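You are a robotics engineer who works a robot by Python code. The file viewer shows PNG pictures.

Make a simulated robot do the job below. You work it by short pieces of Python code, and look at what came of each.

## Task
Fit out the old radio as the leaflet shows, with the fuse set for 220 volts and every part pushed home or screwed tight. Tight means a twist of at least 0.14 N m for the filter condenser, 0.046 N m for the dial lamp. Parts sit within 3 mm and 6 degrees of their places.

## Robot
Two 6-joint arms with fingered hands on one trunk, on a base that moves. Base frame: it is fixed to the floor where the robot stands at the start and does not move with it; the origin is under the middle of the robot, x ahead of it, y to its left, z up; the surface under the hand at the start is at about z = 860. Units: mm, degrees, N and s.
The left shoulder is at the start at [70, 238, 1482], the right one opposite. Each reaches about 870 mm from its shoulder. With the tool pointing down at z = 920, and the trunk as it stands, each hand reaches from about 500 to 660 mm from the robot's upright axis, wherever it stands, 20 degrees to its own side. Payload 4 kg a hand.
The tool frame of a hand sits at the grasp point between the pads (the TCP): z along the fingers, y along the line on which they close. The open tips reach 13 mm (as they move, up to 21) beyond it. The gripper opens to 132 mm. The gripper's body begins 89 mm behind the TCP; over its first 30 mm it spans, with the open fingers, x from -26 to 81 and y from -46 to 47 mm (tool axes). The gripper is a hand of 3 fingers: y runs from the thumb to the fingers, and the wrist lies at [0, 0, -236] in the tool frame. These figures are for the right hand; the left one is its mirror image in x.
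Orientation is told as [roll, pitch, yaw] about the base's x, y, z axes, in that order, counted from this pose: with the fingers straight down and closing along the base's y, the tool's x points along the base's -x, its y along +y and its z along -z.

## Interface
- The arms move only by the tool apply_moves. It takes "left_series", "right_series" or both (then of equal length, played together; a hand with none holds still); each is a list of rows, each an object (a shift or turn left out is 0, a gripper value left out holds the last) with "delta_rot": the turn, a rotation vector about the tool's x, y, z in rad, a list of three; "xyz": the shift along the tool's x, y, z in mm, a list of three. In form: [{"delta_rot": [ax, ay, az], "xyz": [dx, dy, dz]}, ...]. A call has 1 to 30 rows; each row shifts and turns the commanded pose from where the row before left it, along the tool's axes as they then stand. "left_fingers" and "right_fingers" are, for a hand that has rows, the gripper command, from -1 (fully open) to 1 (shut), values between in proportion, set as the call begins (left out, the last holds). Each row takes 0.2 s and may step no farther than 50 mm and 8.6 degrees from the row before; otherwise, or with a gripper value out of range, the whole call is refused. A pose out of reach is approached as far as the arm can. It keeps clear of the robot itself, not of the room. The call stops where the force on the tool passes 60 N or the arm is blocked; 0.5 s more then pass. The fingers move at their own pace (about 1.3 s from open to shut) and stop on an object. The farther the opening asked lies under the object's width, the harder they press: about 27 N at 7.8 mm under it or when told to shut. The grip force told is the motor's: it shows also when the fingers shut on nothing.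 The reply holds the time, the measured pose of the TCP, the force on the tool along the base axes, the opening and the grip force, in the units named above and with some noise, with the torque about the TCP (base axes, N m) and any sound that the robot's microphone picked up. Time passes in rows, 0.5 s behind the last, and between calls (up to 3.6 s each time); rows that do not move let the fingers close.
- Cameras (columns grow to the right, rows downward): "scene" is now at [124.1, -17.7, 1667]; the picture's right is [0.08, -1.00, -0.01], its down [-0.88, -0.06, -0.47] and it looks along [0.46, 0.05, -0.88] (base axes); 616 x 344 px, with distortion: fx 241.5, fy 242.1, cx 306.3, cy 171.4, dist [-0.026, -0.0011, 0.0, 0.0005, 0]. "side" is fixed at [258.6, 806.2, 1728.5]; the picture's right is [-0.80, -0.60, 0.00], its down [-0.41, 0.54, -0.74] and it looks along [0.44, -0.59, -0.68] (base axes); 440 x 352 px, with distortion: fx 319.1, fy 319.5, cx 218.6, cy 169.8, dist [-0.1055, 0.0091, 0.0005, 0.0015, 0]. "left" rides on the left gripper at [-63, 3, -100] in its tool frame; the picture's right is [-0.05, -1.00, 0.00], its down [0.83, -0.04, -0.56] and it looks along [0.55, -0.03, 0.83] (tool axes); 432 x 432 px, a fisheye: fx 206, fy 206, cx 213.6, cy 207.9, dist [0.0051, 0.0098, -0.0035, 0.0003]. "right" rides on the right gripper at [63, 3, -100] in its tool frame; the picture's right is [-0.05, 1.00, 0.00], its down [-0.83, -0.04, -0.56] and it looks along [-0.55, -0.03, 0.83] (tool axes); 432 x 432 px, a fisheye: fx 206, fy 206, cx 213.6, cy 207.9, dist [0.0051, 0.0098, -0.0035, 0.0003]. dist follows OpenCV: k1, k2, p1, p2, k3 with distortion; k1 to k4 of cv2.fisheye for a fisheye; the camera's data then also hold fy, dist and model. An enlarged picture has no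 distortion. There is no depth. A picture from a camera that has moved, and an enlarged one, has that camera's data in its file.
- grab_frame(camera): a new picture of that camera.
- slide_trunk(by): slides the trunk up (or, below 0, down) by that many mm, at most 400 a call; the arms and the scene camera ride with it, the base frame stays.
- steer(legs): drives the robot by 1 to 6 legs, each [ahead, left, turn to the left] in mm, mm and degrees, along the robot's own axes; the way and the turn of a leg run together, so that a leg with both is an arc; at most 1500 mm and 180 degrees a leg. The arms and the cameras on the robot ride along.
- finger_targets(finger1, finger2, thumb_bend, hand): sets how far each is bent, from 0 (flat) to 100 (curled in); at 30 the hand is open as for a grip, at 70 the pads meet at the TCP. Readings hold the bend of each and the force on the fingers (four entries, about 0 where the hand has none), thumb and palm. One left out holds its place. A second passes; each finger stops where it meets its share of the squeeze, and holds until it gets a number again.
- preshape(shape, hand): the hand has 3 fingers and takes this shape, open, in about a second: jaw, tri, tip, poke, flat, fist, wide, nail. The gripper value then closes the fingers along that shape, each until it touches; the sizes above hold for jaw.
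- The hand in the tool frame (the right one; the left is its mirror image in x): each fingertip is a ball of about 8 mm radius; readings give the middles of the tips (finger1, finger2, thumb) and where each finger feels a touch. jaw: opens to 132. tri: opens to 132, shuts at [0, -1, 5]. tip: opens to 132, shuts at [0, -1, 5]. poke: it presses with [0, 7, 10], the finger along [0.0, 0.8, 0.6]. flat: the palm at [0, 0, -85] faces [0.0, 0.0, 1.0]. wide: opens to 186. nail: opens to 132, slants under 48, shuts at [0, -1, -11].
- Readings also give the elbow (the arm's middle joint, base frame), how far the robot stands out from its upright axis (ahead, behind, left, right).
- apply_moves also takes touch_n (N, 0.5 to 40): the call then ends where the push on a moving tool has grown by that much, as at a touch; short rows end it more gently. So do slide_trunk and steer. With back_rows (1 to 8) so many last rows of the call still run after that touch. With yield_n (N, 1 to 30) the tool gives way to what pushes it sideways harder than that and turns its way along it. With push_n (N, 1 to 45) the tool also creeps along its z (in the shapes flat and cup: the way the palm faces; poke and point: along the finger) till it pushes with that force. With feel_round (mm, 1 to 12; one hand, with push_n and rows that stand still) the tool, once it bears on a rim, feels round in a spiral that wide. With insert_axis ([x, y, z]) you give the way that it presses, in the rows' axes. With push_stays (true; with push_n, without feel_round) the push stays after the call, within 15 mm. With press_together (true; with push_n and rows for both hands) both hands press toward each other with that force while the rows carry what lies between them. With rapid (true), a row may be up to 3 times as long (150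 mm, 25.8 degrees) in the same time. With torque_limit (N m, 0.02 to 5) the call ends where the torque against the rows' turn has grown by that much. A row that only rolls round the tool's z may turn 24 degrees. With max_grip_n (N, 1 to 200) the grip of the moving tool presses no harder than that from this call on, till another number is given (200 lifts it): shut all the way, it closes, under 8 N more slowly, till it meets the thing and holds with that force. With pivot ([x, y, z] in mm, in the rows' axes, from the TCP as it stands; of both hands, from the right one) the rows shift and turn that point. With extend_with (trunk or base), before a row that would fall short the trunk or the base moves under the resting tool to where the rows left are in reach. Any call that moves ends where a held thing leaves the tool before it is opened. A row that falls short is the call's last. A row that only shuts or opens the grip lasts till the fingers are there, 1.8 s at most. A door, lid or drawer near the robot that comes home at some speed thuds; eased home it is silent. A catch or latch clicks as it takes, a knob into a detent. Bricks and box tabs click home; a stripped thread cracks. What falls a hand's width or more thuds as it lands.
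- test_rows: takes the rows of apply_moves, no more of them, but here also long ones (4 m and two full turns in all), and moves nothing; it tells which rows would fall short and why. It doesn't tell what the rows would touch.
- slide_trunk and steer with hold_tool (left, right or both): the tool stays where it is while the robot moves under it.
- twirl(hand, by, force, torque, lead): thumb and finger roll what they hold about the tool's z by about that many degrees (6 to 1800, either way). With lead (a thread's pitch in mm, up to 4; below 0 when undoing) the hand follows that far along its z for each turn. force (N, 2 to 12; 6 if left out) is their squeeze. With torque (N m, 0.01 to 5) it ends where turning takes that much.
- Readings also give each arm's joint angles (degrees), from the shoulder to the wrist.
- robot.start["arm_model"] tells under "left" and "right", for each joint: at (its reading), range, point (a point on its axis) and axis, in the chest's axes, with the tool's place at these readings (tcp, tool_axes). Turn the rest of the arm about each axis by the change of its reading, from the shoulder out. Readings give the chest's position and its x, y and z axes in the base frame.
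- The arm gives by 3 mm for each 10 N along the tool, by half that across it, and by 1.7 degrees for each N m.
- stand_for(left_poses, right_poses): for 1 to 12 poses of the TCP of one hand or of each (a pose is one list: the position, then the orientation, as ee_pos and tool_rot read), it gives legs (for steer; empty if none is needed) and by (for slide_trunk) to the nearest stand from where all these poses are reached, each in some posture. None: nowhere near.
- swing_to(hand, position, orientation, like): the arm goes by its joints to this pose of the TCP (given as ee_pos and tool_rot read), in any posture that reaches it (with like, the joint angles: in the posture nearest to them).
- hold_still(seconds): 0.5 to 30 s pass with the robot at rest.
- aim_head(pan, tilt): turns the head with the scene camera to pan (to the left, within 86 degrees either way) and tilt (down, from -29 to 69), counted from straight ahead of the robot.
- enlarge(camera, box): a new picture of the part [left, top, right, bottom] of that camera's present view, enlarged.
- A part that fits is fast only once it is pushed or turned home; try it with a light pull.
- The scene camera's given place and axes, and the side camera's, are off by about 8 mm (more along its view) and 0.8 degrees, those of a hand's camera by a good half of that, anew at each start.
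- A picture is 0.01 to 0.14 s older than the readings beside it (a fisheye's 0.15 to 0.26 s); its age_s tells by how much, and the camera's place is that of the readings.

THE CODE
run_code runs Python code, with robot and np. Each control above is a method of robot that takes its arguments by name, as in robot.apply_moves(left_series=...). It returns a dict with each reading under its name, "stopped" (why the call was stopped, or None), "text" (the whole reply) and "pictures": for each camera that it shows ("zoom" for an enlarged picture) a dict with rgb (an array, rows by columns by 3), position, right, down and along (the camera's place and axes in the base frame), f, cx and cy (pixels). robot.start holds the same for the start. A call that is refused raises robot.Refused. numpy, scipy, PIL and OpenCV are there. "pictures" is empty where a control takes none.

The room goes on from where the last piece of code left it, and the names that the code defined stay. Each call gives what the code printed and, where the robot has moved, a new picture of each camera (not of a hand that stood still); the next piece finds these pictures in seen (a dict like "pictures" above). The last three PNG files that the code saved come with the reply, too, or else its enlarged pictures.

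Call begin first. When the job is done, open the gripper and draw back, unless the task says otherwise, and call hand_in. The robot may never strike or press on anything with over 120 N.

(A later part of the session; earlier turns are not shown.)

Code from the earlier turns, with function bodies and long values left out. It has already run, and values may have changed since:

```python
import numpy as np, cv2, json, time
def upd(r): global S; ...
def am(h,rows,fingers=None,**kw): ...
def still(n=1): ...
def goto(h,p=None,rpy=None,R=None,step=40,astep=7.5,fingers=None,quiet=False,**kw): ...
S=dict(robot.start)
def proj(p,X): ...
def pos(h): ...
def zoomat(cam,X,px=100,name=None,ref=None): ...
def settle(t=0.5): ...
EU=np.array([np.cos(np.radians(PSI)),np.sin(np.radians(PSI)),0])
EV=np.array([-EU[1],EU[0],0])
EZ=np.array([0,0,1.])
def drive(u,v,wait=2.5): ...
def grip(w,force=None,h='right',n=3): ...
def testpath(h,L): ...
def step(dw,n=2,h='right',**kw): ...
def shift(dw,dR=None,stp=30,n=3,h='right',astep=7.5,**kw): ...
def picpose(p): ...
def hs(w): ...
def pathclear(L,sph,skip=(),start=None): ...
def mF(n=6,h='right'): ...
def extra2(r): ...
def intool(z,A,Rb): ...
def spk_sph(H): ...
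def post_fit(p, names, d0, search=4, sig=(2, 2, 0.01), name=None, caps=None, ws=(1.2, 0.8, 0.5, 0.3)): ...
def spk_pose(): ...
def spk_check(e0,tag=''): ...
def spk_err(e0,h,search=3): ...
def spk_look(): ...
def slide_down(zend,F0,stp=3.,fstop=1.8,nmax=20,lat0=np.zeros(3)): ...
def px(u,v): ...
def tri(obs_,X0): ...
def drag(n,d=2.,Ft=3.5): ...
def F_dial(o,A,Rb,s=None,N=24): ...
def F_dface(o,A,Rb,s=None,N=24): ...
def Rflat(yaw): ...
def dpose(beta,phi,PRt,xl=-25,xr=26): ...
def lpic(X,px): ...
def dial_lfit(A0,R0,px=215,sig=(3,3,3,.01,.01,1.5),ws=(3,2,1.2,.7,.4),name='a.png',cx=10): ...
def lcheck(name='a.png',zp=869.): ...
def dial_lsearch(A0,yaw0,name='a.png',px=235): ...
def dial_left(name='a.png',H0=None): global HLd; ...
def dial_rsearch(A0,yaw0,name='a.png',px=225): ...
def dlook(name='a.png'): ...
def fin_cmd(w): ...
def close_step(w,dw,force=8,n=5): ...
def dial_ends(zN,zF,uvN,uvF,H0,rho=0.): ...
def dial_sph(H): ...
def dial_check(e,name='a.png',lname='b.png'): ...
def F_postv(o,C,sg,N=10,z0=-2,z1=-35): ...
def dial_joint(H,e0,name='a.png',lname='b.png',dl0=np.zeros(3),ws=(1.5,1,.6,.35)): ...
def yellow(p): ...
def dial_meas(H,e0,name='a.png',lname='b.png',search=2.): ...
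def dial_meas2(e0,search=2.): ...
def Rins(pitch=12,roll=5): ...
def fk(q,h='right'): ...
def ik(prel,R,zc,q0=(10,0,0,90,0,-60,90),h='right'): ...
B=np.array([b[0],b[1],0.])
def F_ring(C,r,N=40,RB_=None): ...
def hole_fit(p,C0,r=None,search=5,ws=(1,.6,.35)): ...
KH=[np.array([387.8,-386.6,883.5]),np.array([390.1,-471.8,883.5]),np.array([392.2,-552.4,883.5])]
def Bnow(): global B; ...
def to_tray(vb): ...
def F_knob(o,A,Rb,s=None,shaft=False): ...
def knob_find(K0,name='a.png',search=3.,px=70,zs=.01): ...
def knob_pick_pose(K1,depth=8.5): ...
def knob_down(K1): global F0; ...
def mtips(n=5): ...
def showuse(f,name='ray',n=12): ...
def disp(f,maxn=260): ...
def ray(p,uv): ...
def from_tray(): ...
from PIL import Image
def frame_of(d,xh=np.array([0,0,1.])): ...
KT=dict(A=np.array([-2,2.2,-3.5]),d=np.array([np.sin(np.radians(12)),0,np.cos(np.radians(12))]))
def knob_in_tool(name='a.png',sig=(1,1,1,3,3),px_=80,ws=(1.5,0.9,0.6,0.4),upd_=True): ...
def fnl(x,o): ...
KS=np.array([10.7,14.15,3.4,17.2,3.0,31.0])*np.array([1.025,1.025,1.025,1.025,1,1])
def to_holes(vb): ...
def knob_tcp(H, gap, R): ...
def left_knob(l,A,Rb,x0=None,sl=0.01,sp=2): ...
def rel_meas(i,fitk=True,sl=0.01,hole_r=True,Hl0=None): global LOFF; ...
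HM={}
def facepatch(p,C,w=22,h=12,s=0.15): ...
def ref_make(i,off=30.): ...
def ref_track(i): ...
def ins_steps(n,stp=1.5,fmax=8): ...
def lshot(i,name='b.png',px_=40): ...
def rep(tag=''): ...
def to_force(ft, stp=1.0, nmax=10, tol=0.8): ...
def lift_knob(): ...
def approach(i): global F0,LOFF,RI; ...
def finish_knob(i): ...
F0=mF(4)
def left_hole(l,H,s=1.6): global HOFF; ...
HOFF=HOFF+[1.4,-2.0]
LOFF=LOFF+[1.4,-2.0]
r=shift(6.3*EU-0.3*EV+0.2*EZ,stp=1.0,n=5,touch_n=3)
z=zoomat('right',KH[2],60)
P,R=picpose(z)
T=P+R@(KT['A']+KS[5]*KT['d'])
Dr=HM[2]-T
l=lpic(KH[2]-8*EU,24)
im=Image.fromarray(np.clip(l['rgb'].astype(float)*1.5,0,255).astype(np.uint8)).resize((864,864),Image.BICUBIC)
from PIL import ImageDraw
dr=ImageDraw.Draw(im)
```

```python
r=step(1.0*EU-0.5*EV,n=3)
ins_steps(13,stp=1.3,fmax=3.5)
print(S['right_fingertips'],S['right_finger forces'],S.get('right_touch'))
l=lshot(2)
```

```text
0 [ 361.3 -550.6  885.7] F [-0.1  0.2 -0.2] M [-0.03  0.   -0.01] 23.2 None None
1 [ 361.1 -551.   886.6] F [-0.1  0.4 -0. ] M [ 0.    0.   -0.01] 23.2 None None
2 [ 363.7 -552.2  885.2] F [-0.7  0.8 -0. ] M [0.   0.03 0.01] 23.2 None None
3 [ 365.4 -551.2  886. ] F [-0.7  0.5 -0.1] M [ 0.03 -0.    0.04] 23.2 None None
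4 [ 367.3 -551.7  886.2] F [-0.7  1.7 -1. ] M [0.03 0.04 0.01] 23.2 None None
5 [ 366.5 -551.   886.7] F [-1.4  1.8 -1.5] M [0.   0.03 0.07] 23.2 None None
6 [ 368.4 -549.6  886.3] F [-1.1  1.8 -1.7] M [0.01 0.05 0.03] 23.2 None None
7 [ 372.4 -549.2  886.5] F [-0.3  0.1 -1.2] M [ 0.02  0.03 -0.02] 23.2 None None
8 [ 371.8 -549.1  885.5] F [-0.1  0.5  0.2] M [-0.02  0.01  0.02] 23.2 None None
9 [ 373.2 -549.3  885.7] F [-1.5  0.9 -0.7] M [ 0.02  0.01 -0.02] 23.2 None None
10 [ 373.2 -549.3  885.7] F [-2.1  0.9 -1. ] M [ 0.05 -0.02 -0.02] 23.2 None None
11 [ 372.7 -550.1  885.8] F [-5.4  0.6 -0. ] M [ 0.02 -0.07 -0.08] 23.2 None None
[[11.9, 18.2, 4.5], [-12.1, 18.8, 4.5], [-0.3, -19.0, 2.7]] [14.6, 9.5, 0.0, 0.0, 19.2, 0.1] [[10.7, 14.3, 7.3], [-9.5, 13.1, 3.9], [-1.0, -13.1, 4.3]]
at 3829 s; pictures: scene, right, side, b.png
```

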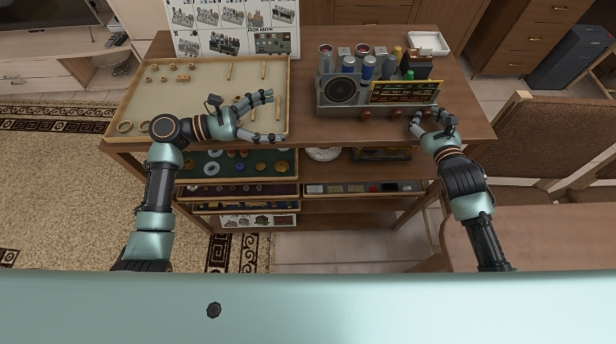

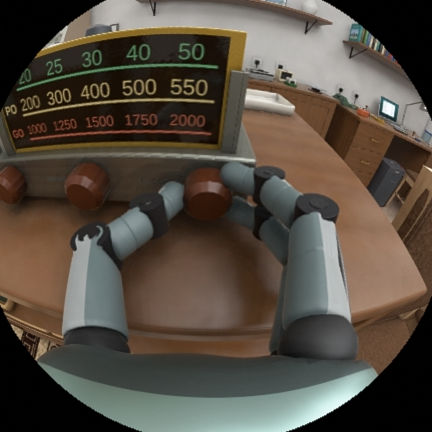

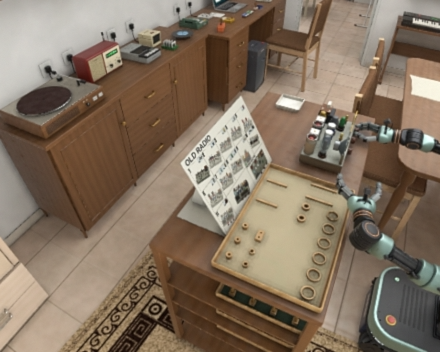

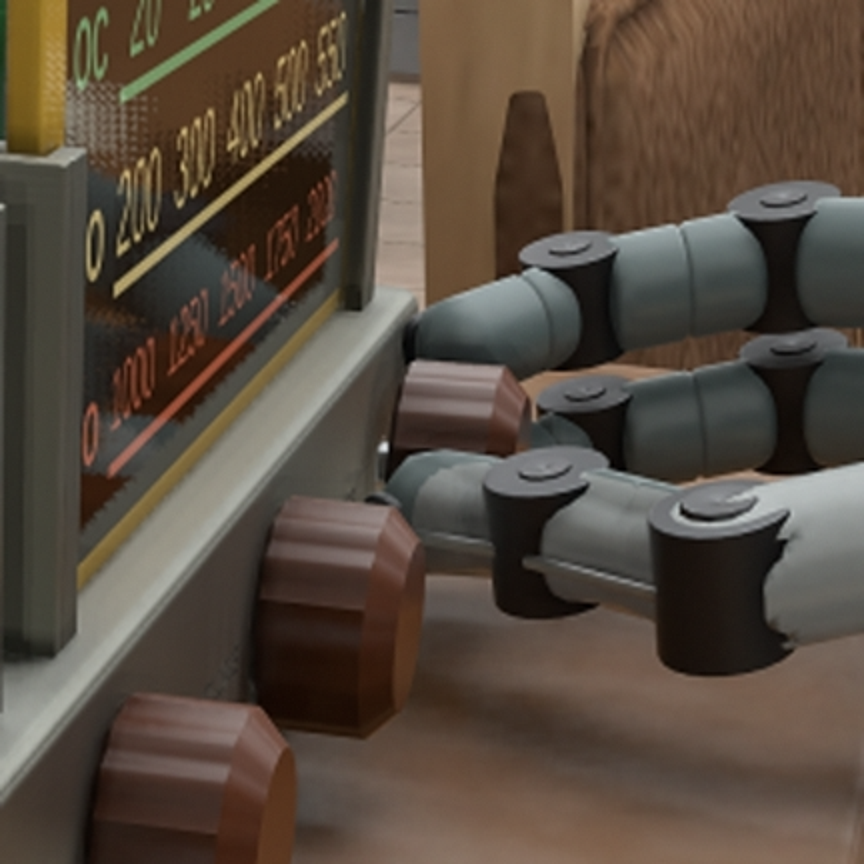

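```python
r=step(-2.0*EU,n=3); rep()
r=grip(31,n=5); rep('open')
r=shift(-5.0*EU,stp=1.2,n=4); rep('back')
r=grip(None,20,n=6); rep('grip'); print(S['right_finger forces'],S['right_fingertips'],r.get('heard'))
l=lshot(2,'a.png')
ins_steps(9,stp=1.2,fmax=8)
print(S['right_fingertips'],S['right_finger forces'],S.get('right_touch'))
l=lshot(2)
```

```text
[ 372.7 -549.2  886.2] F [-1.6  0.9 -1.2] 23.2
open [ 371.8 -550.3  886.3] F [-0.9  0.2  0.4] 28.1
back [ 368.1 -548.8  884.5] F [0.  0.4 0. ] 27.7
grip [ 367.9 -548.3  884.9] F [-0.  -0.2  0.3] 22.5
[5.9, 7.3, 0.0, 0.0, 12.9, 0.0] [[12.2, 16.8, 4.3], [-11.7, 20.3, 5.3], [-0.7, -19.8, 4.7]] None
0 [ 368.6 -550.4  886.2] F [-0.4 -0.   0.3] M [0.   0.01 0.01] 22.5 None None
1 [ 370.3 -548.9  886.3] F [-0.3 -0.8  0.1] M [0.   0.01 0.  ] 22.4 None None
2 [ 371.7 -550.9  885.4] F [-0.2 -0.1  0.8] M [ 0.02 -0.01  0.01] 22.4 None None
3 [ 371.1 -549.7  886.1] F [-0.8  0.4  0.2] M [-0.02  0.03  0.04] 22.4 None None
4 [ 371.5 -549.7  885.9] F [-4.6  0.4  0.7] M [-0.02 -0.06 -0.06] 22.2 None None
5 [ 372.6 -549.9  885.6] F [-6.  -0.3  1.6] M [ 0.02 -0.05 -0.02] 22.2 None None
6 [ 372.8 -549.9  885.5] F [-8.  -0.7  1.2] M [ 0.03 -0.1  -0.07] 22.3 None None
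[[11.8, 16.0, 5.8], [-11.8, 19.3, 5.1], [0.3, -19.2, 3.9]] [14.1, 9.8, 0.1, 0.0, 19.1, 0.1] [[10.7, 13.5, 8.9], [-8.8, 14.7, 4.0], [-0.8, -12.5, 3.9]]
at 3849 s; pictures: scene, side, a.png, b.png
```

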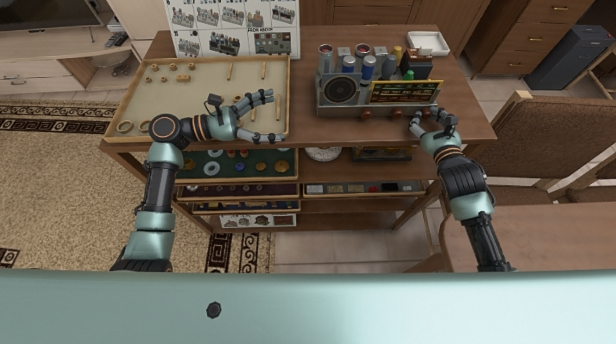

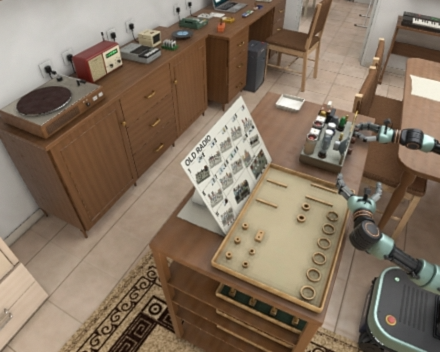

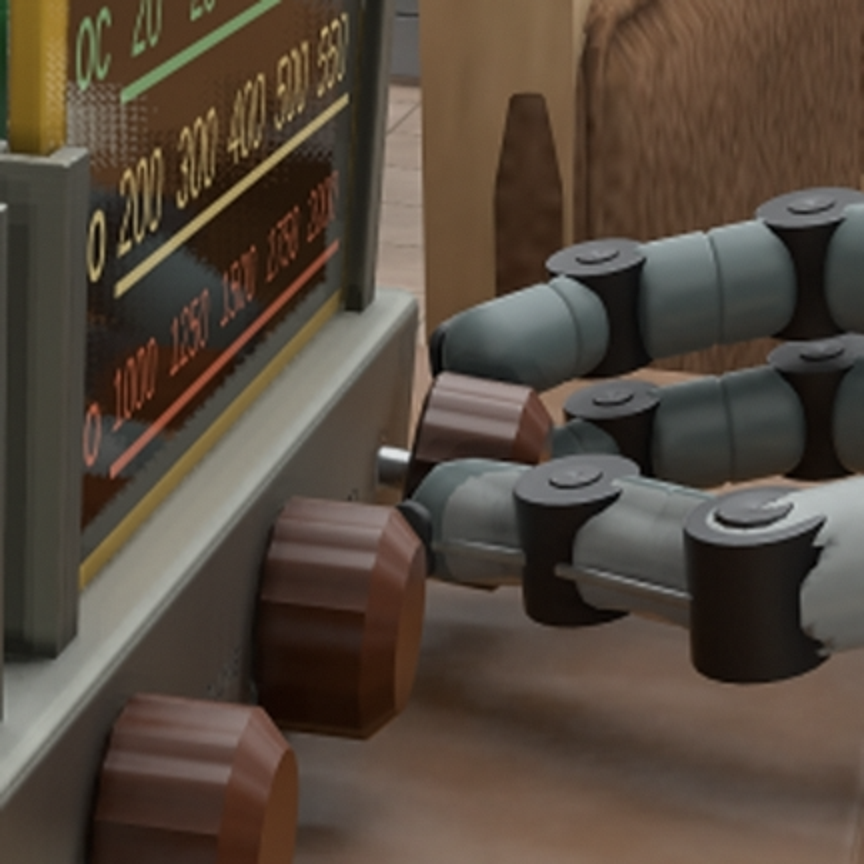

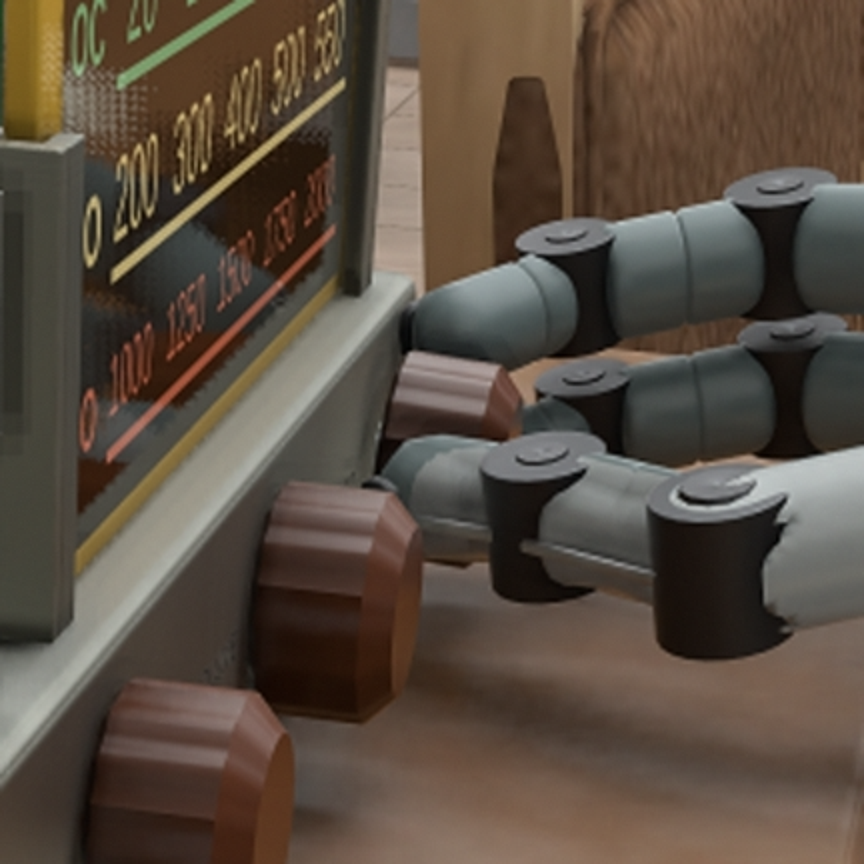

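```python
to_force(-0.8)
r=grip(38,n=6); rep('open'); print(S['right_finger forces'])
l=lshot(2,'c.png')
r=shift(-4.5*EU,stp=1.2,n=4); rep('back')
l=lshot(2,'a.png')
r=grip(None,20,n=7); rep('grip'); print(S['right_finger forces'],S['right_fingertips'],r.get('heard'))
l=lshot(2,'b.png')
```

```text
[ 372.9 -550.   885.5] F [-8.8 -0.6  1.3] 22.3
 [ 372.8 -550.1  885.6] F [-6.4  1.7  0.8] 22.4
 [ 372.5 -550.1  885.6] F [-4.   1.2  1. ] 22.1
 [ 372.3 -549.9  885.5] F [-1.6  0.9  1.5] 21.9
 [ 371.6 -549.9  886.5] F [1.2 0.8 1.9] 21.8
open [ 371.2 -550.2  886. ] F [-0.1  0.2  0.1] 37.2
[0.0, 0.0, 0.0, 0.1, 0.1, 0.2]
back [ 367.1 -550.1  886.6] F [-0.   0.4  0.1] 37.2
grip [ 367.1 -550.   886.7] F [-0.   1.   0.5] 22.1
[6.1, 7.9, 0.1, 0.1, 14.4, 0.2] [[12.1, 17.0, 5.0], [-12.2, 18.6, 5.1], [0.8, -19.3, 4.6]] None
at 3865 s; pictures: scene, right, side, c.png, a.png, b.png
```

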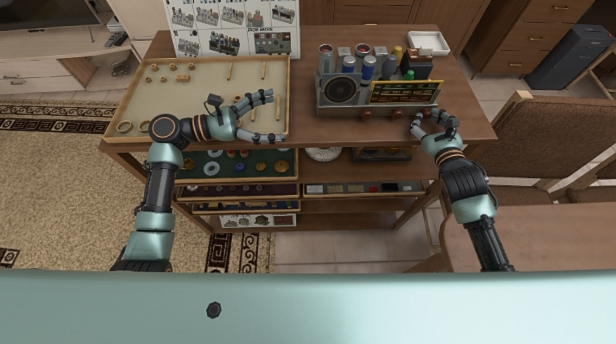

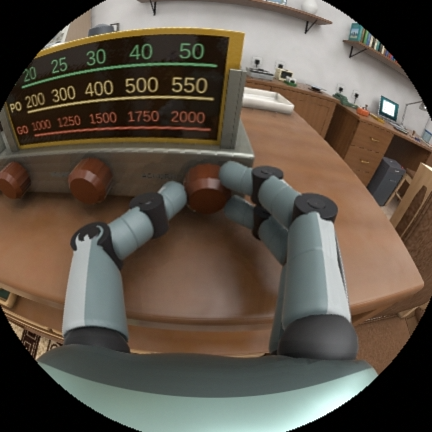

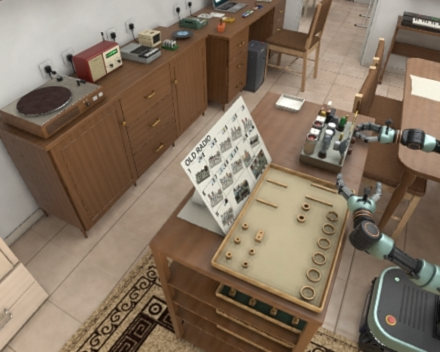

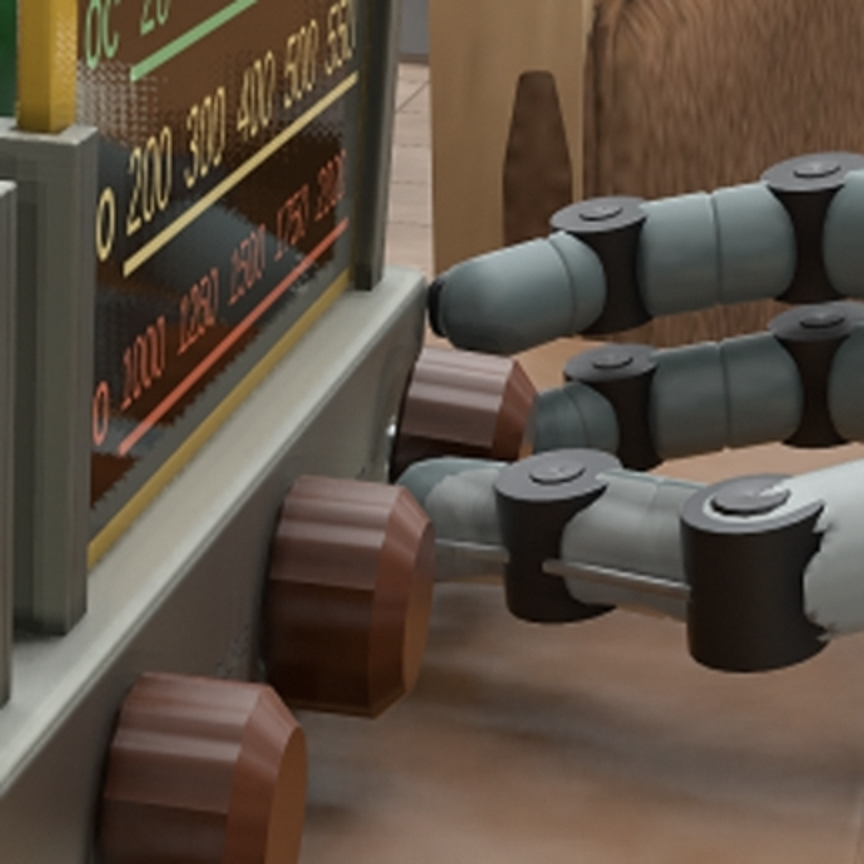

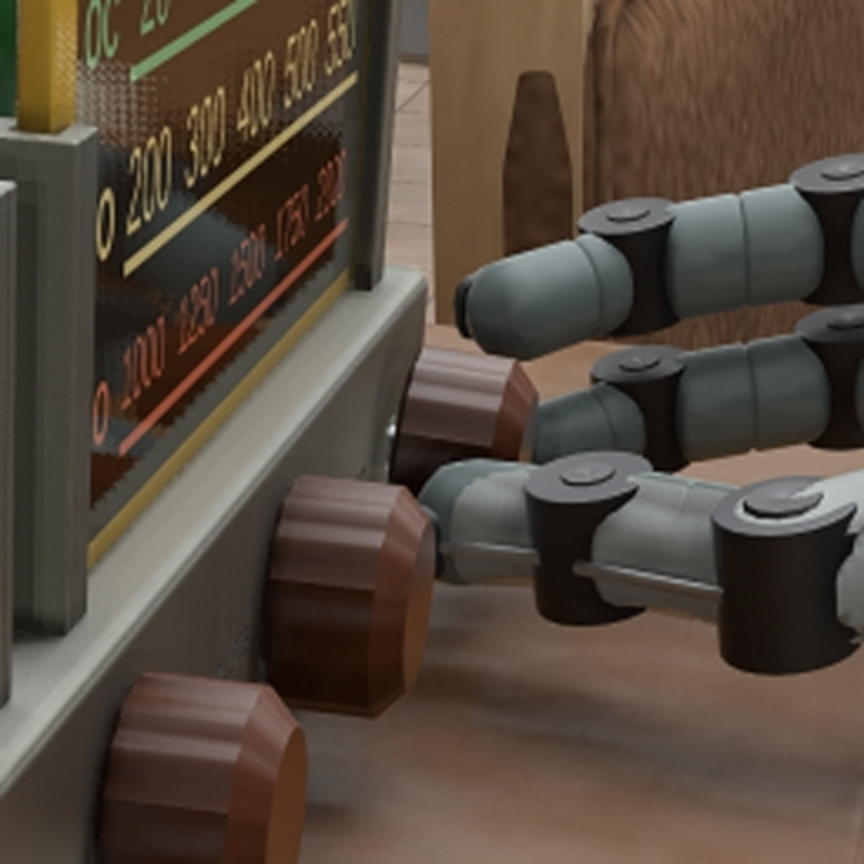

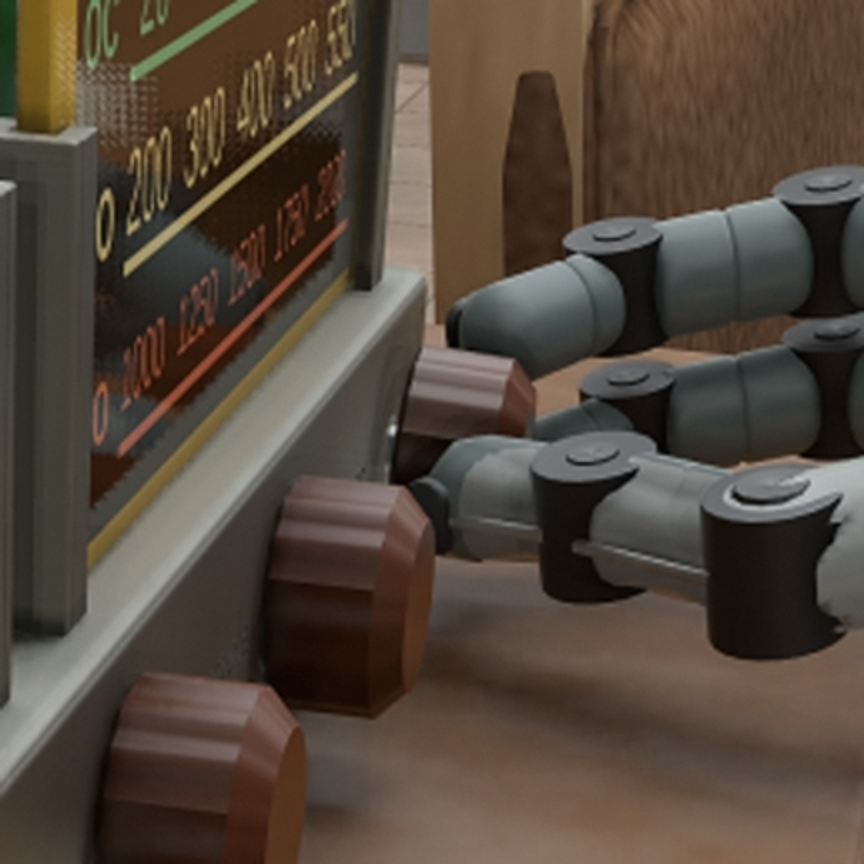

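```python
ins_steps(9,stp=1.2,fmax=8.5)
print(S['right_fingertips'],S['right_finger forces'],S.get('right_touch'))
l=lshot(2)
```

```text
0 [ 367.6 -549.9  886.8] F [-2.  -1.4  0.3] M [-0.02  0.04 -0.07] 21.9 None None
1 [ 368.2 -550.9  885.4] F [-4.7 -2.5  0.7] M [-0.01  0.04 -0.12] 21.9 None None
2 [ 369.8 -549.2  886.3] F [-3.4 -0.8  0.8] M [-0.02  0.07 -0.13] 22.0 snap None
3 [ 370.2 -549.3  886.3] F [-7.7 -0.9 -0.1] M [ 0.02  0.11 -0.17] 22.2 None None
4 [ 370.3 -550.2  887.4] F [-10.1  -1.4   0.3] M [ 0.01  0.04 -0.16] 22.3 None None
[[11.9, 15.6, 4.9], [-12.2, 18.6, 5.1], [-0.3, -18.8, 3.1]] [8.2, 15.7, 0.1, 0.0, 20.6, 0.0] [[6.8, 13.4, 4.9], [-9.2, 14.8, 6.1], [-0.1, -13.1, 3.8]]
at 3874 s; pictures: scene, side, b.png
```

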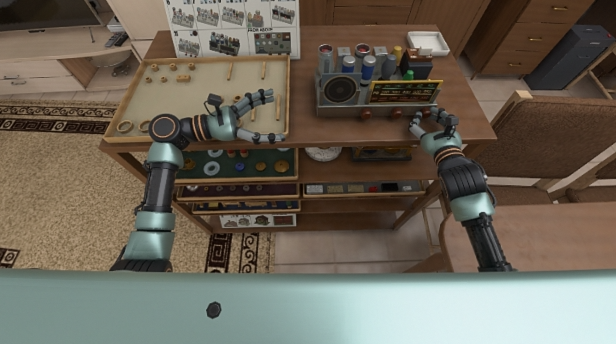

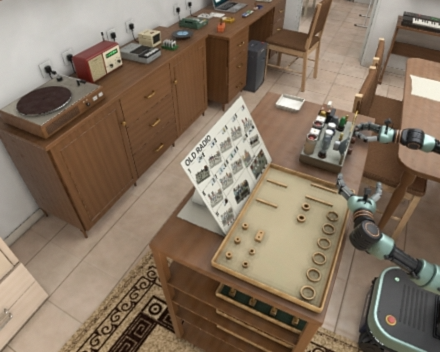

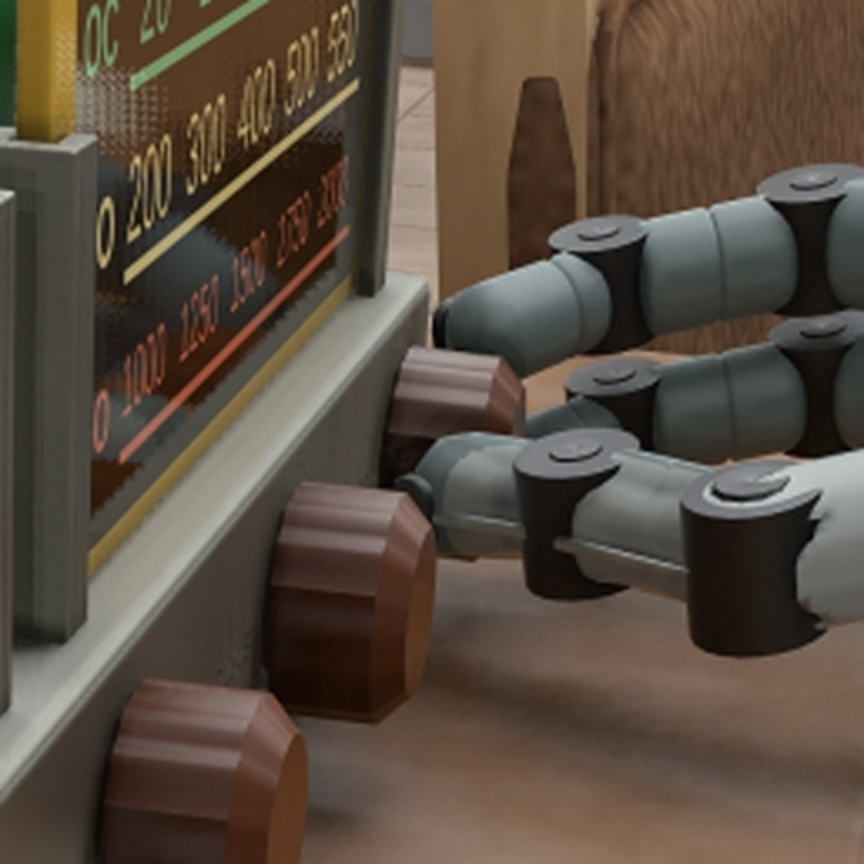

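```python
print('pull'); to_force(2.6,nmax=12); l=lshot(2,'a.png'); print('push'); to_force(-4.5); print('unload'); to_force(-0.3)
r=grip(39,n=6); rep('open')
r=shift(-30*EU+4*EZ,stp=3,n=3,touch_n=5); rep('back')
l=lshot(2)
z=zoomat('right',KH[2]-10*EU,90,name='c.png')
```

```text
pull
 [ 370.2 -550.3  887.4] F [-9.1 -1.   0.2] 22.6
 [ 369.5 -549.8  888.4] F [-4.5 -0.5  0.2] 22.6
 [ 369.5 -549.8  888.4] F [-3.9 -0.2  0.3] 22.6
 [ 369.2 -549.8  888.3] F [-0.8  1.   1.1] 22.5
 [ 368.8 -550.1  886.9] F [2.3 2.3 1.8] 21.9
push
 [ 369.  -550.   886.8] F [0.5 1.5 2.4] 21.9
 [ 369.  -550.   886.8] F [0.5 1.2 2.6] 21.9
 [ 370.2 -549.9  887.4] F [-4.5  0.9  2.7] 22.3
unload
 [ 370.1 -549.8  887.5] F [-2.7  1.3  1.2] 22.3
 [ 369.8 -549.9  887.7] F [-0.8  1.6 -0.8] 22.3
open [ 368.6 -549.1  888.6] F [-0.4 -0.   0.3] 39.1
back [ 339.6 -549.8  891.9] F [-0.4 -0.   0.1] 39.1
at 3896 s; pictures: scene, right, side, a.png, b.png, c.png
```

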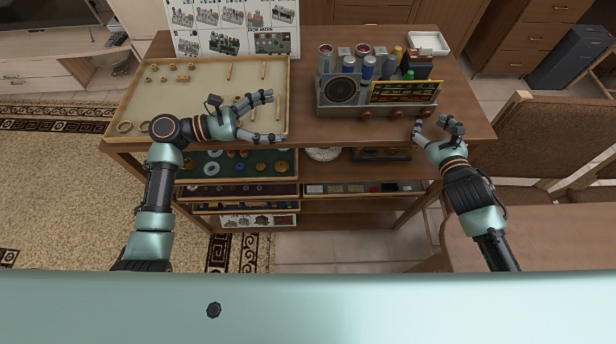

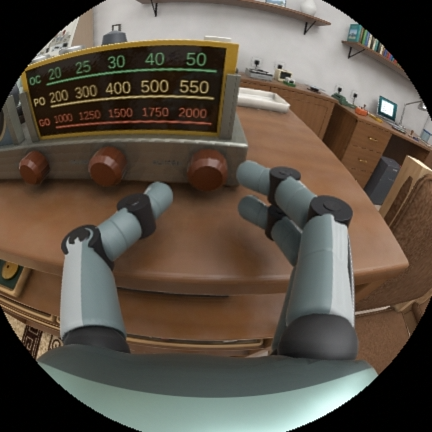

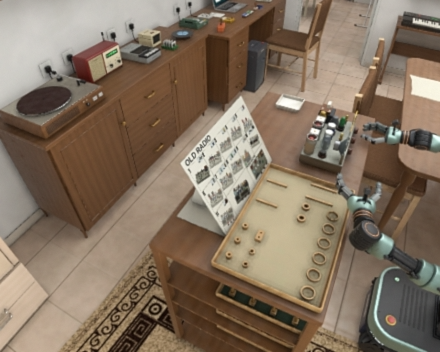

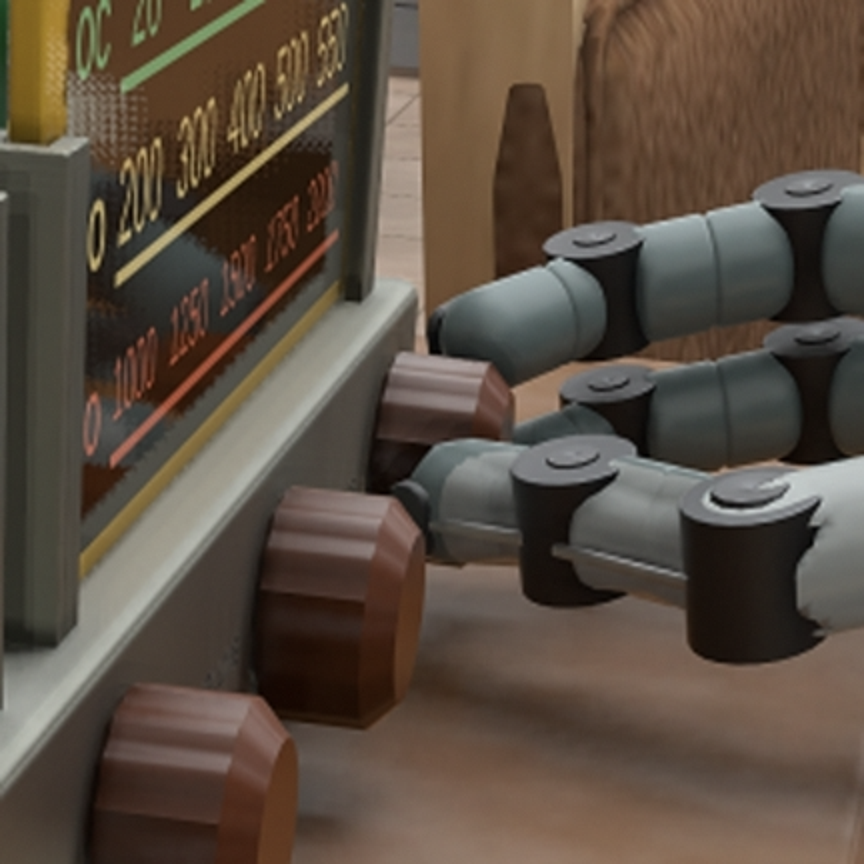

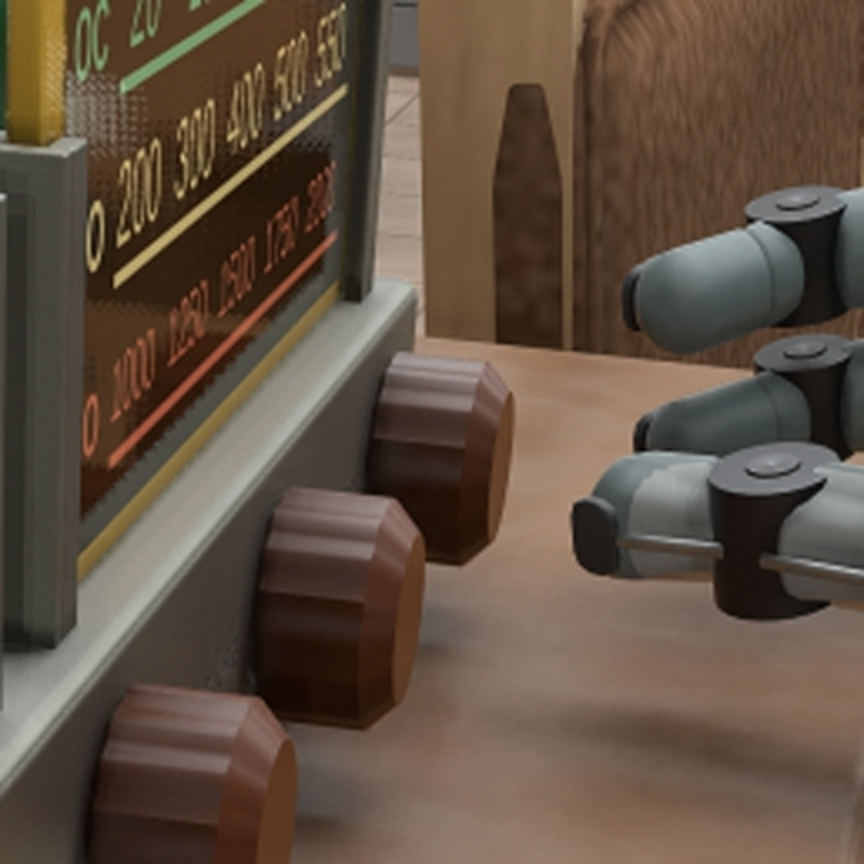

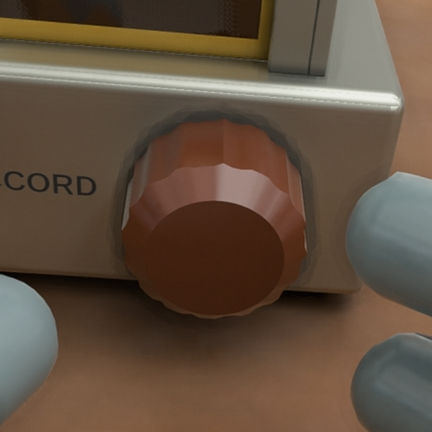

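```python
r=shift(-15*EU+15*EZ,stp=6,n=1)
Bnow()
L=[(B+[520,-265,930],Rins(12,0))]
t_=testpath('right',L); print(t_,pathclear(L,hs(60)))
goto('right',L[0][0],R=L[0][1],step=15,quiet=True)
r=robot.slide_trunk(by=250); upd(r); settle(0.5)
drive(-212,-60)
print(pos('right'),pos('left'))
z=zoomat('scene',np.array([470,-410,930.]),150); Image.fromarray(z['rgb']).resize((z['rgb'].shape[1]*2,z['rgb'].shape[0]*2),Image.BICUBIC).save('a.png')
z=zoomat('right',np.array([470,-410,930.]),200); Image.fromarray(z['rgb']).resize((864,864),Image.BICUBIC).save('b.png')
z=zoomat('scene',np.array([700,0,980.]),150); Image.fromarray(z['rgb']).resize((z['rgb'].shape[1]*2,z['rgb'].shape[0]*2),Image.BICUBIC).save('c.png')
```

```text
every row is in reach [('table', 28.6), ('chassis', 52.5), ('post4', 56.9)]
base [-213.7   -57.96    0.1 ]
[ 309.68 -327.43 1178.9 ] [ 308.15   10.53 1200.  ]
at 3908 s; pictures: scene, right, left, side, a.png, b.png, c.png
```

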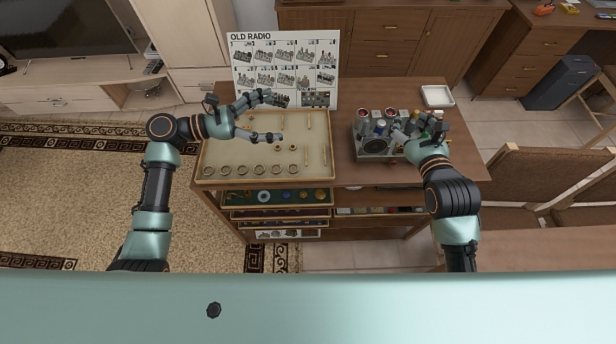

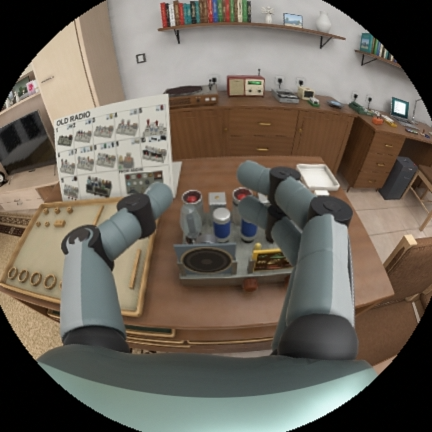

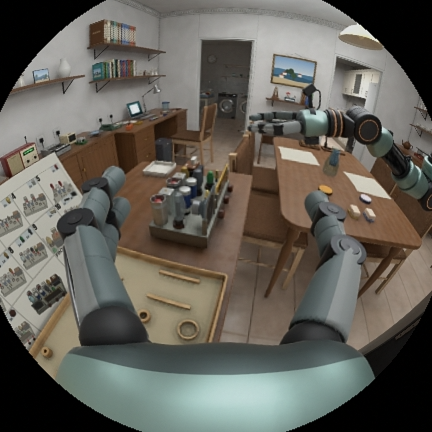

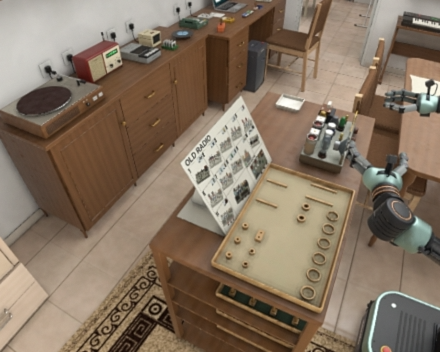

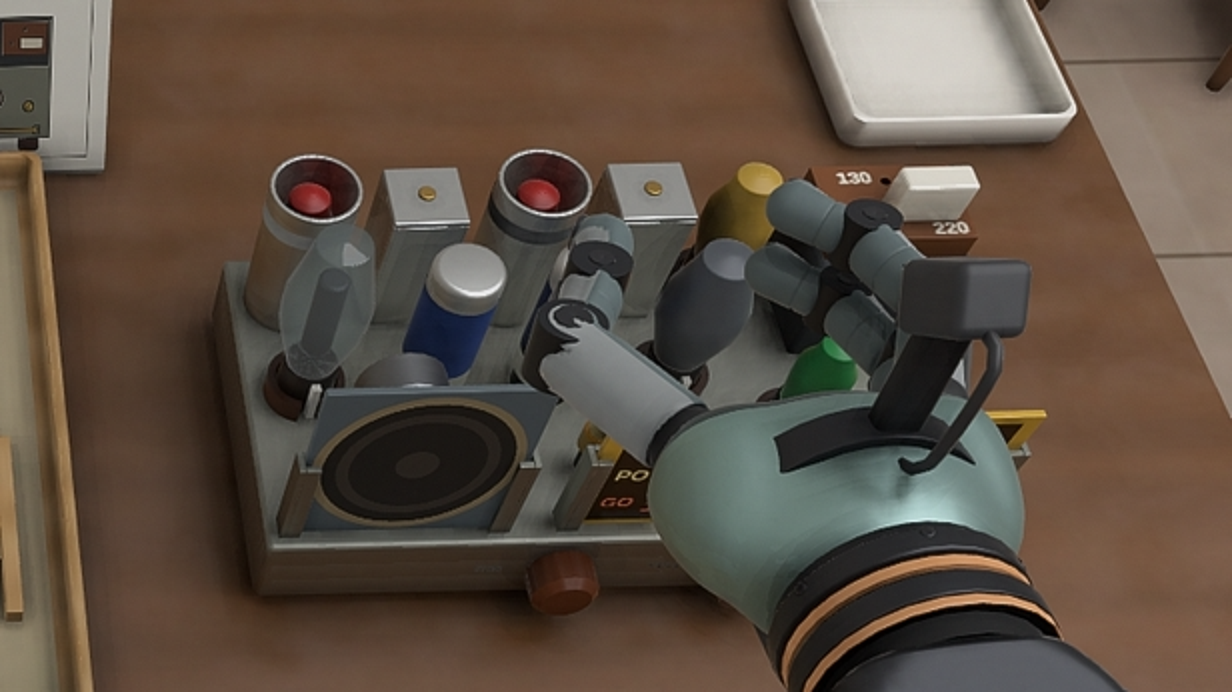

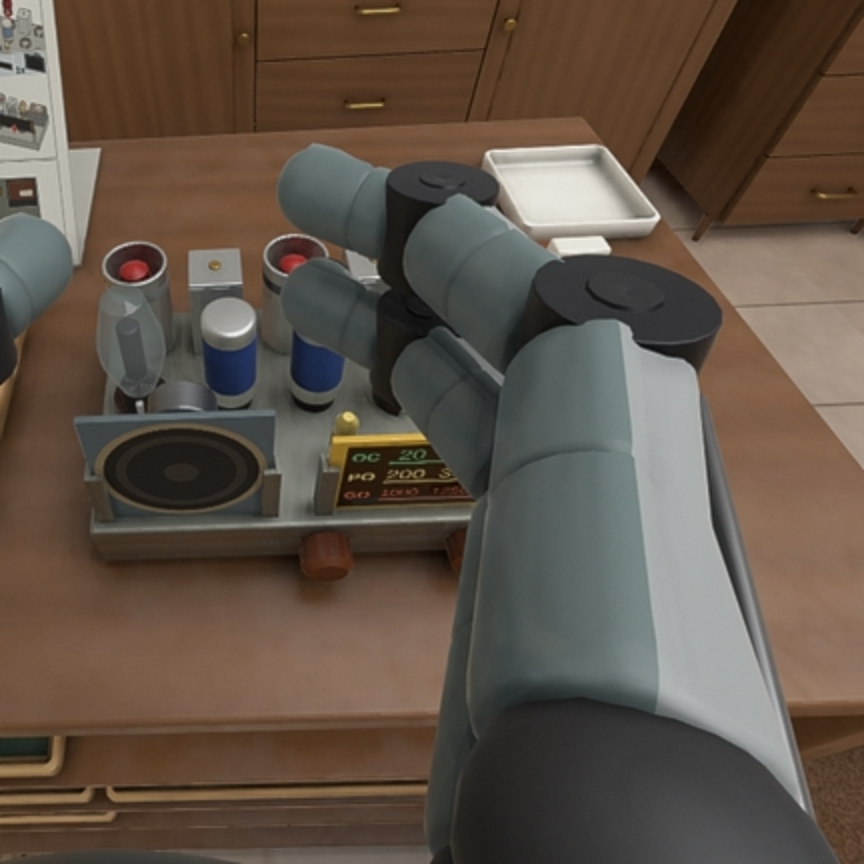

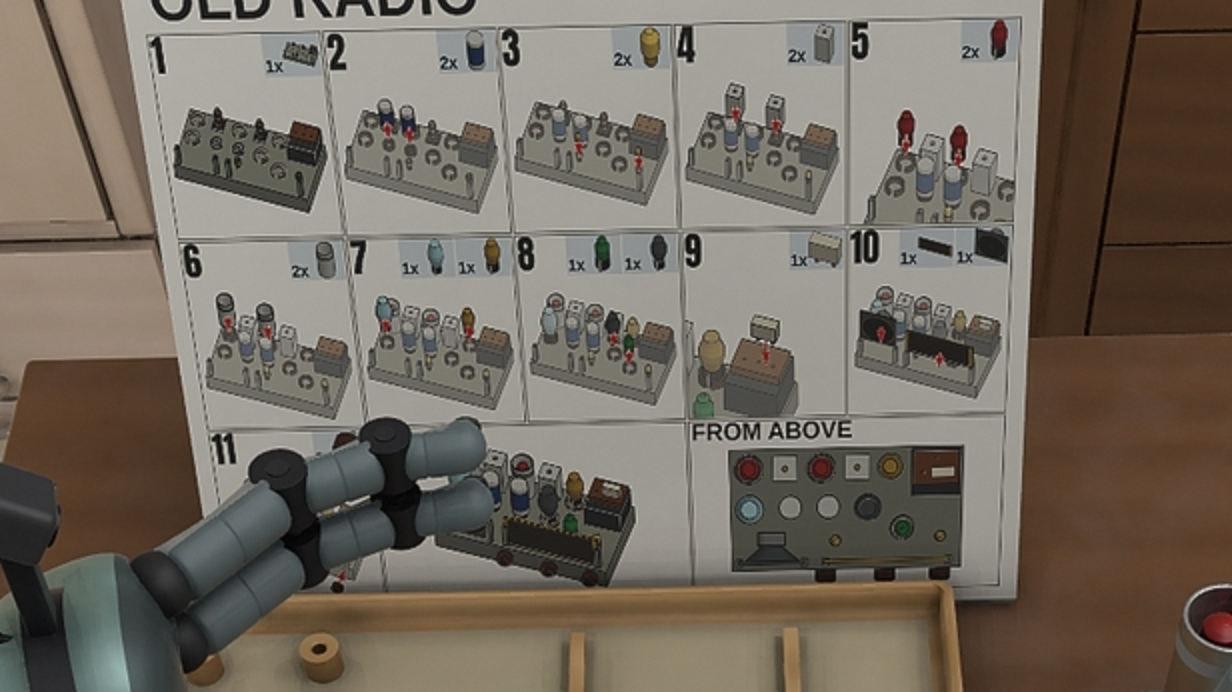

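```python
r=am('right',still(8),fingers=-1.0)
L=[(np.array([400,-410,1130.]),Rins(30,0))]
print(testpath('right',L),pathclear(L,hs(132)))
goto('right',L[0][0],R=L[0][1],step=20,quiet=True); settle(0.5)
z=zoomat('right',np.array([480,-405,940.]),280); Image.fromarray(z['rgb']).resize((1080,1080),Image.BICUBIC).save('a.png')
z=zoomat('right',np.array([520,-540,970.]),90); Image.fromarray(z['rgb']).resize((864,864),Image.BICUBIC).save('b.png')
z=zoomat('left',np.array([470,-400,930.]),110); Image.fromarray(z['rgb']).resize((864,864),Image.BICUBIC).save('c.png')
```

```text
every row is in reach [('spk', 120.2), ('vn_blue', 132.6), ('dial', 132.9)]
at 3914 s; pictures: scene, right, side, a.png, b.png, c.png
```

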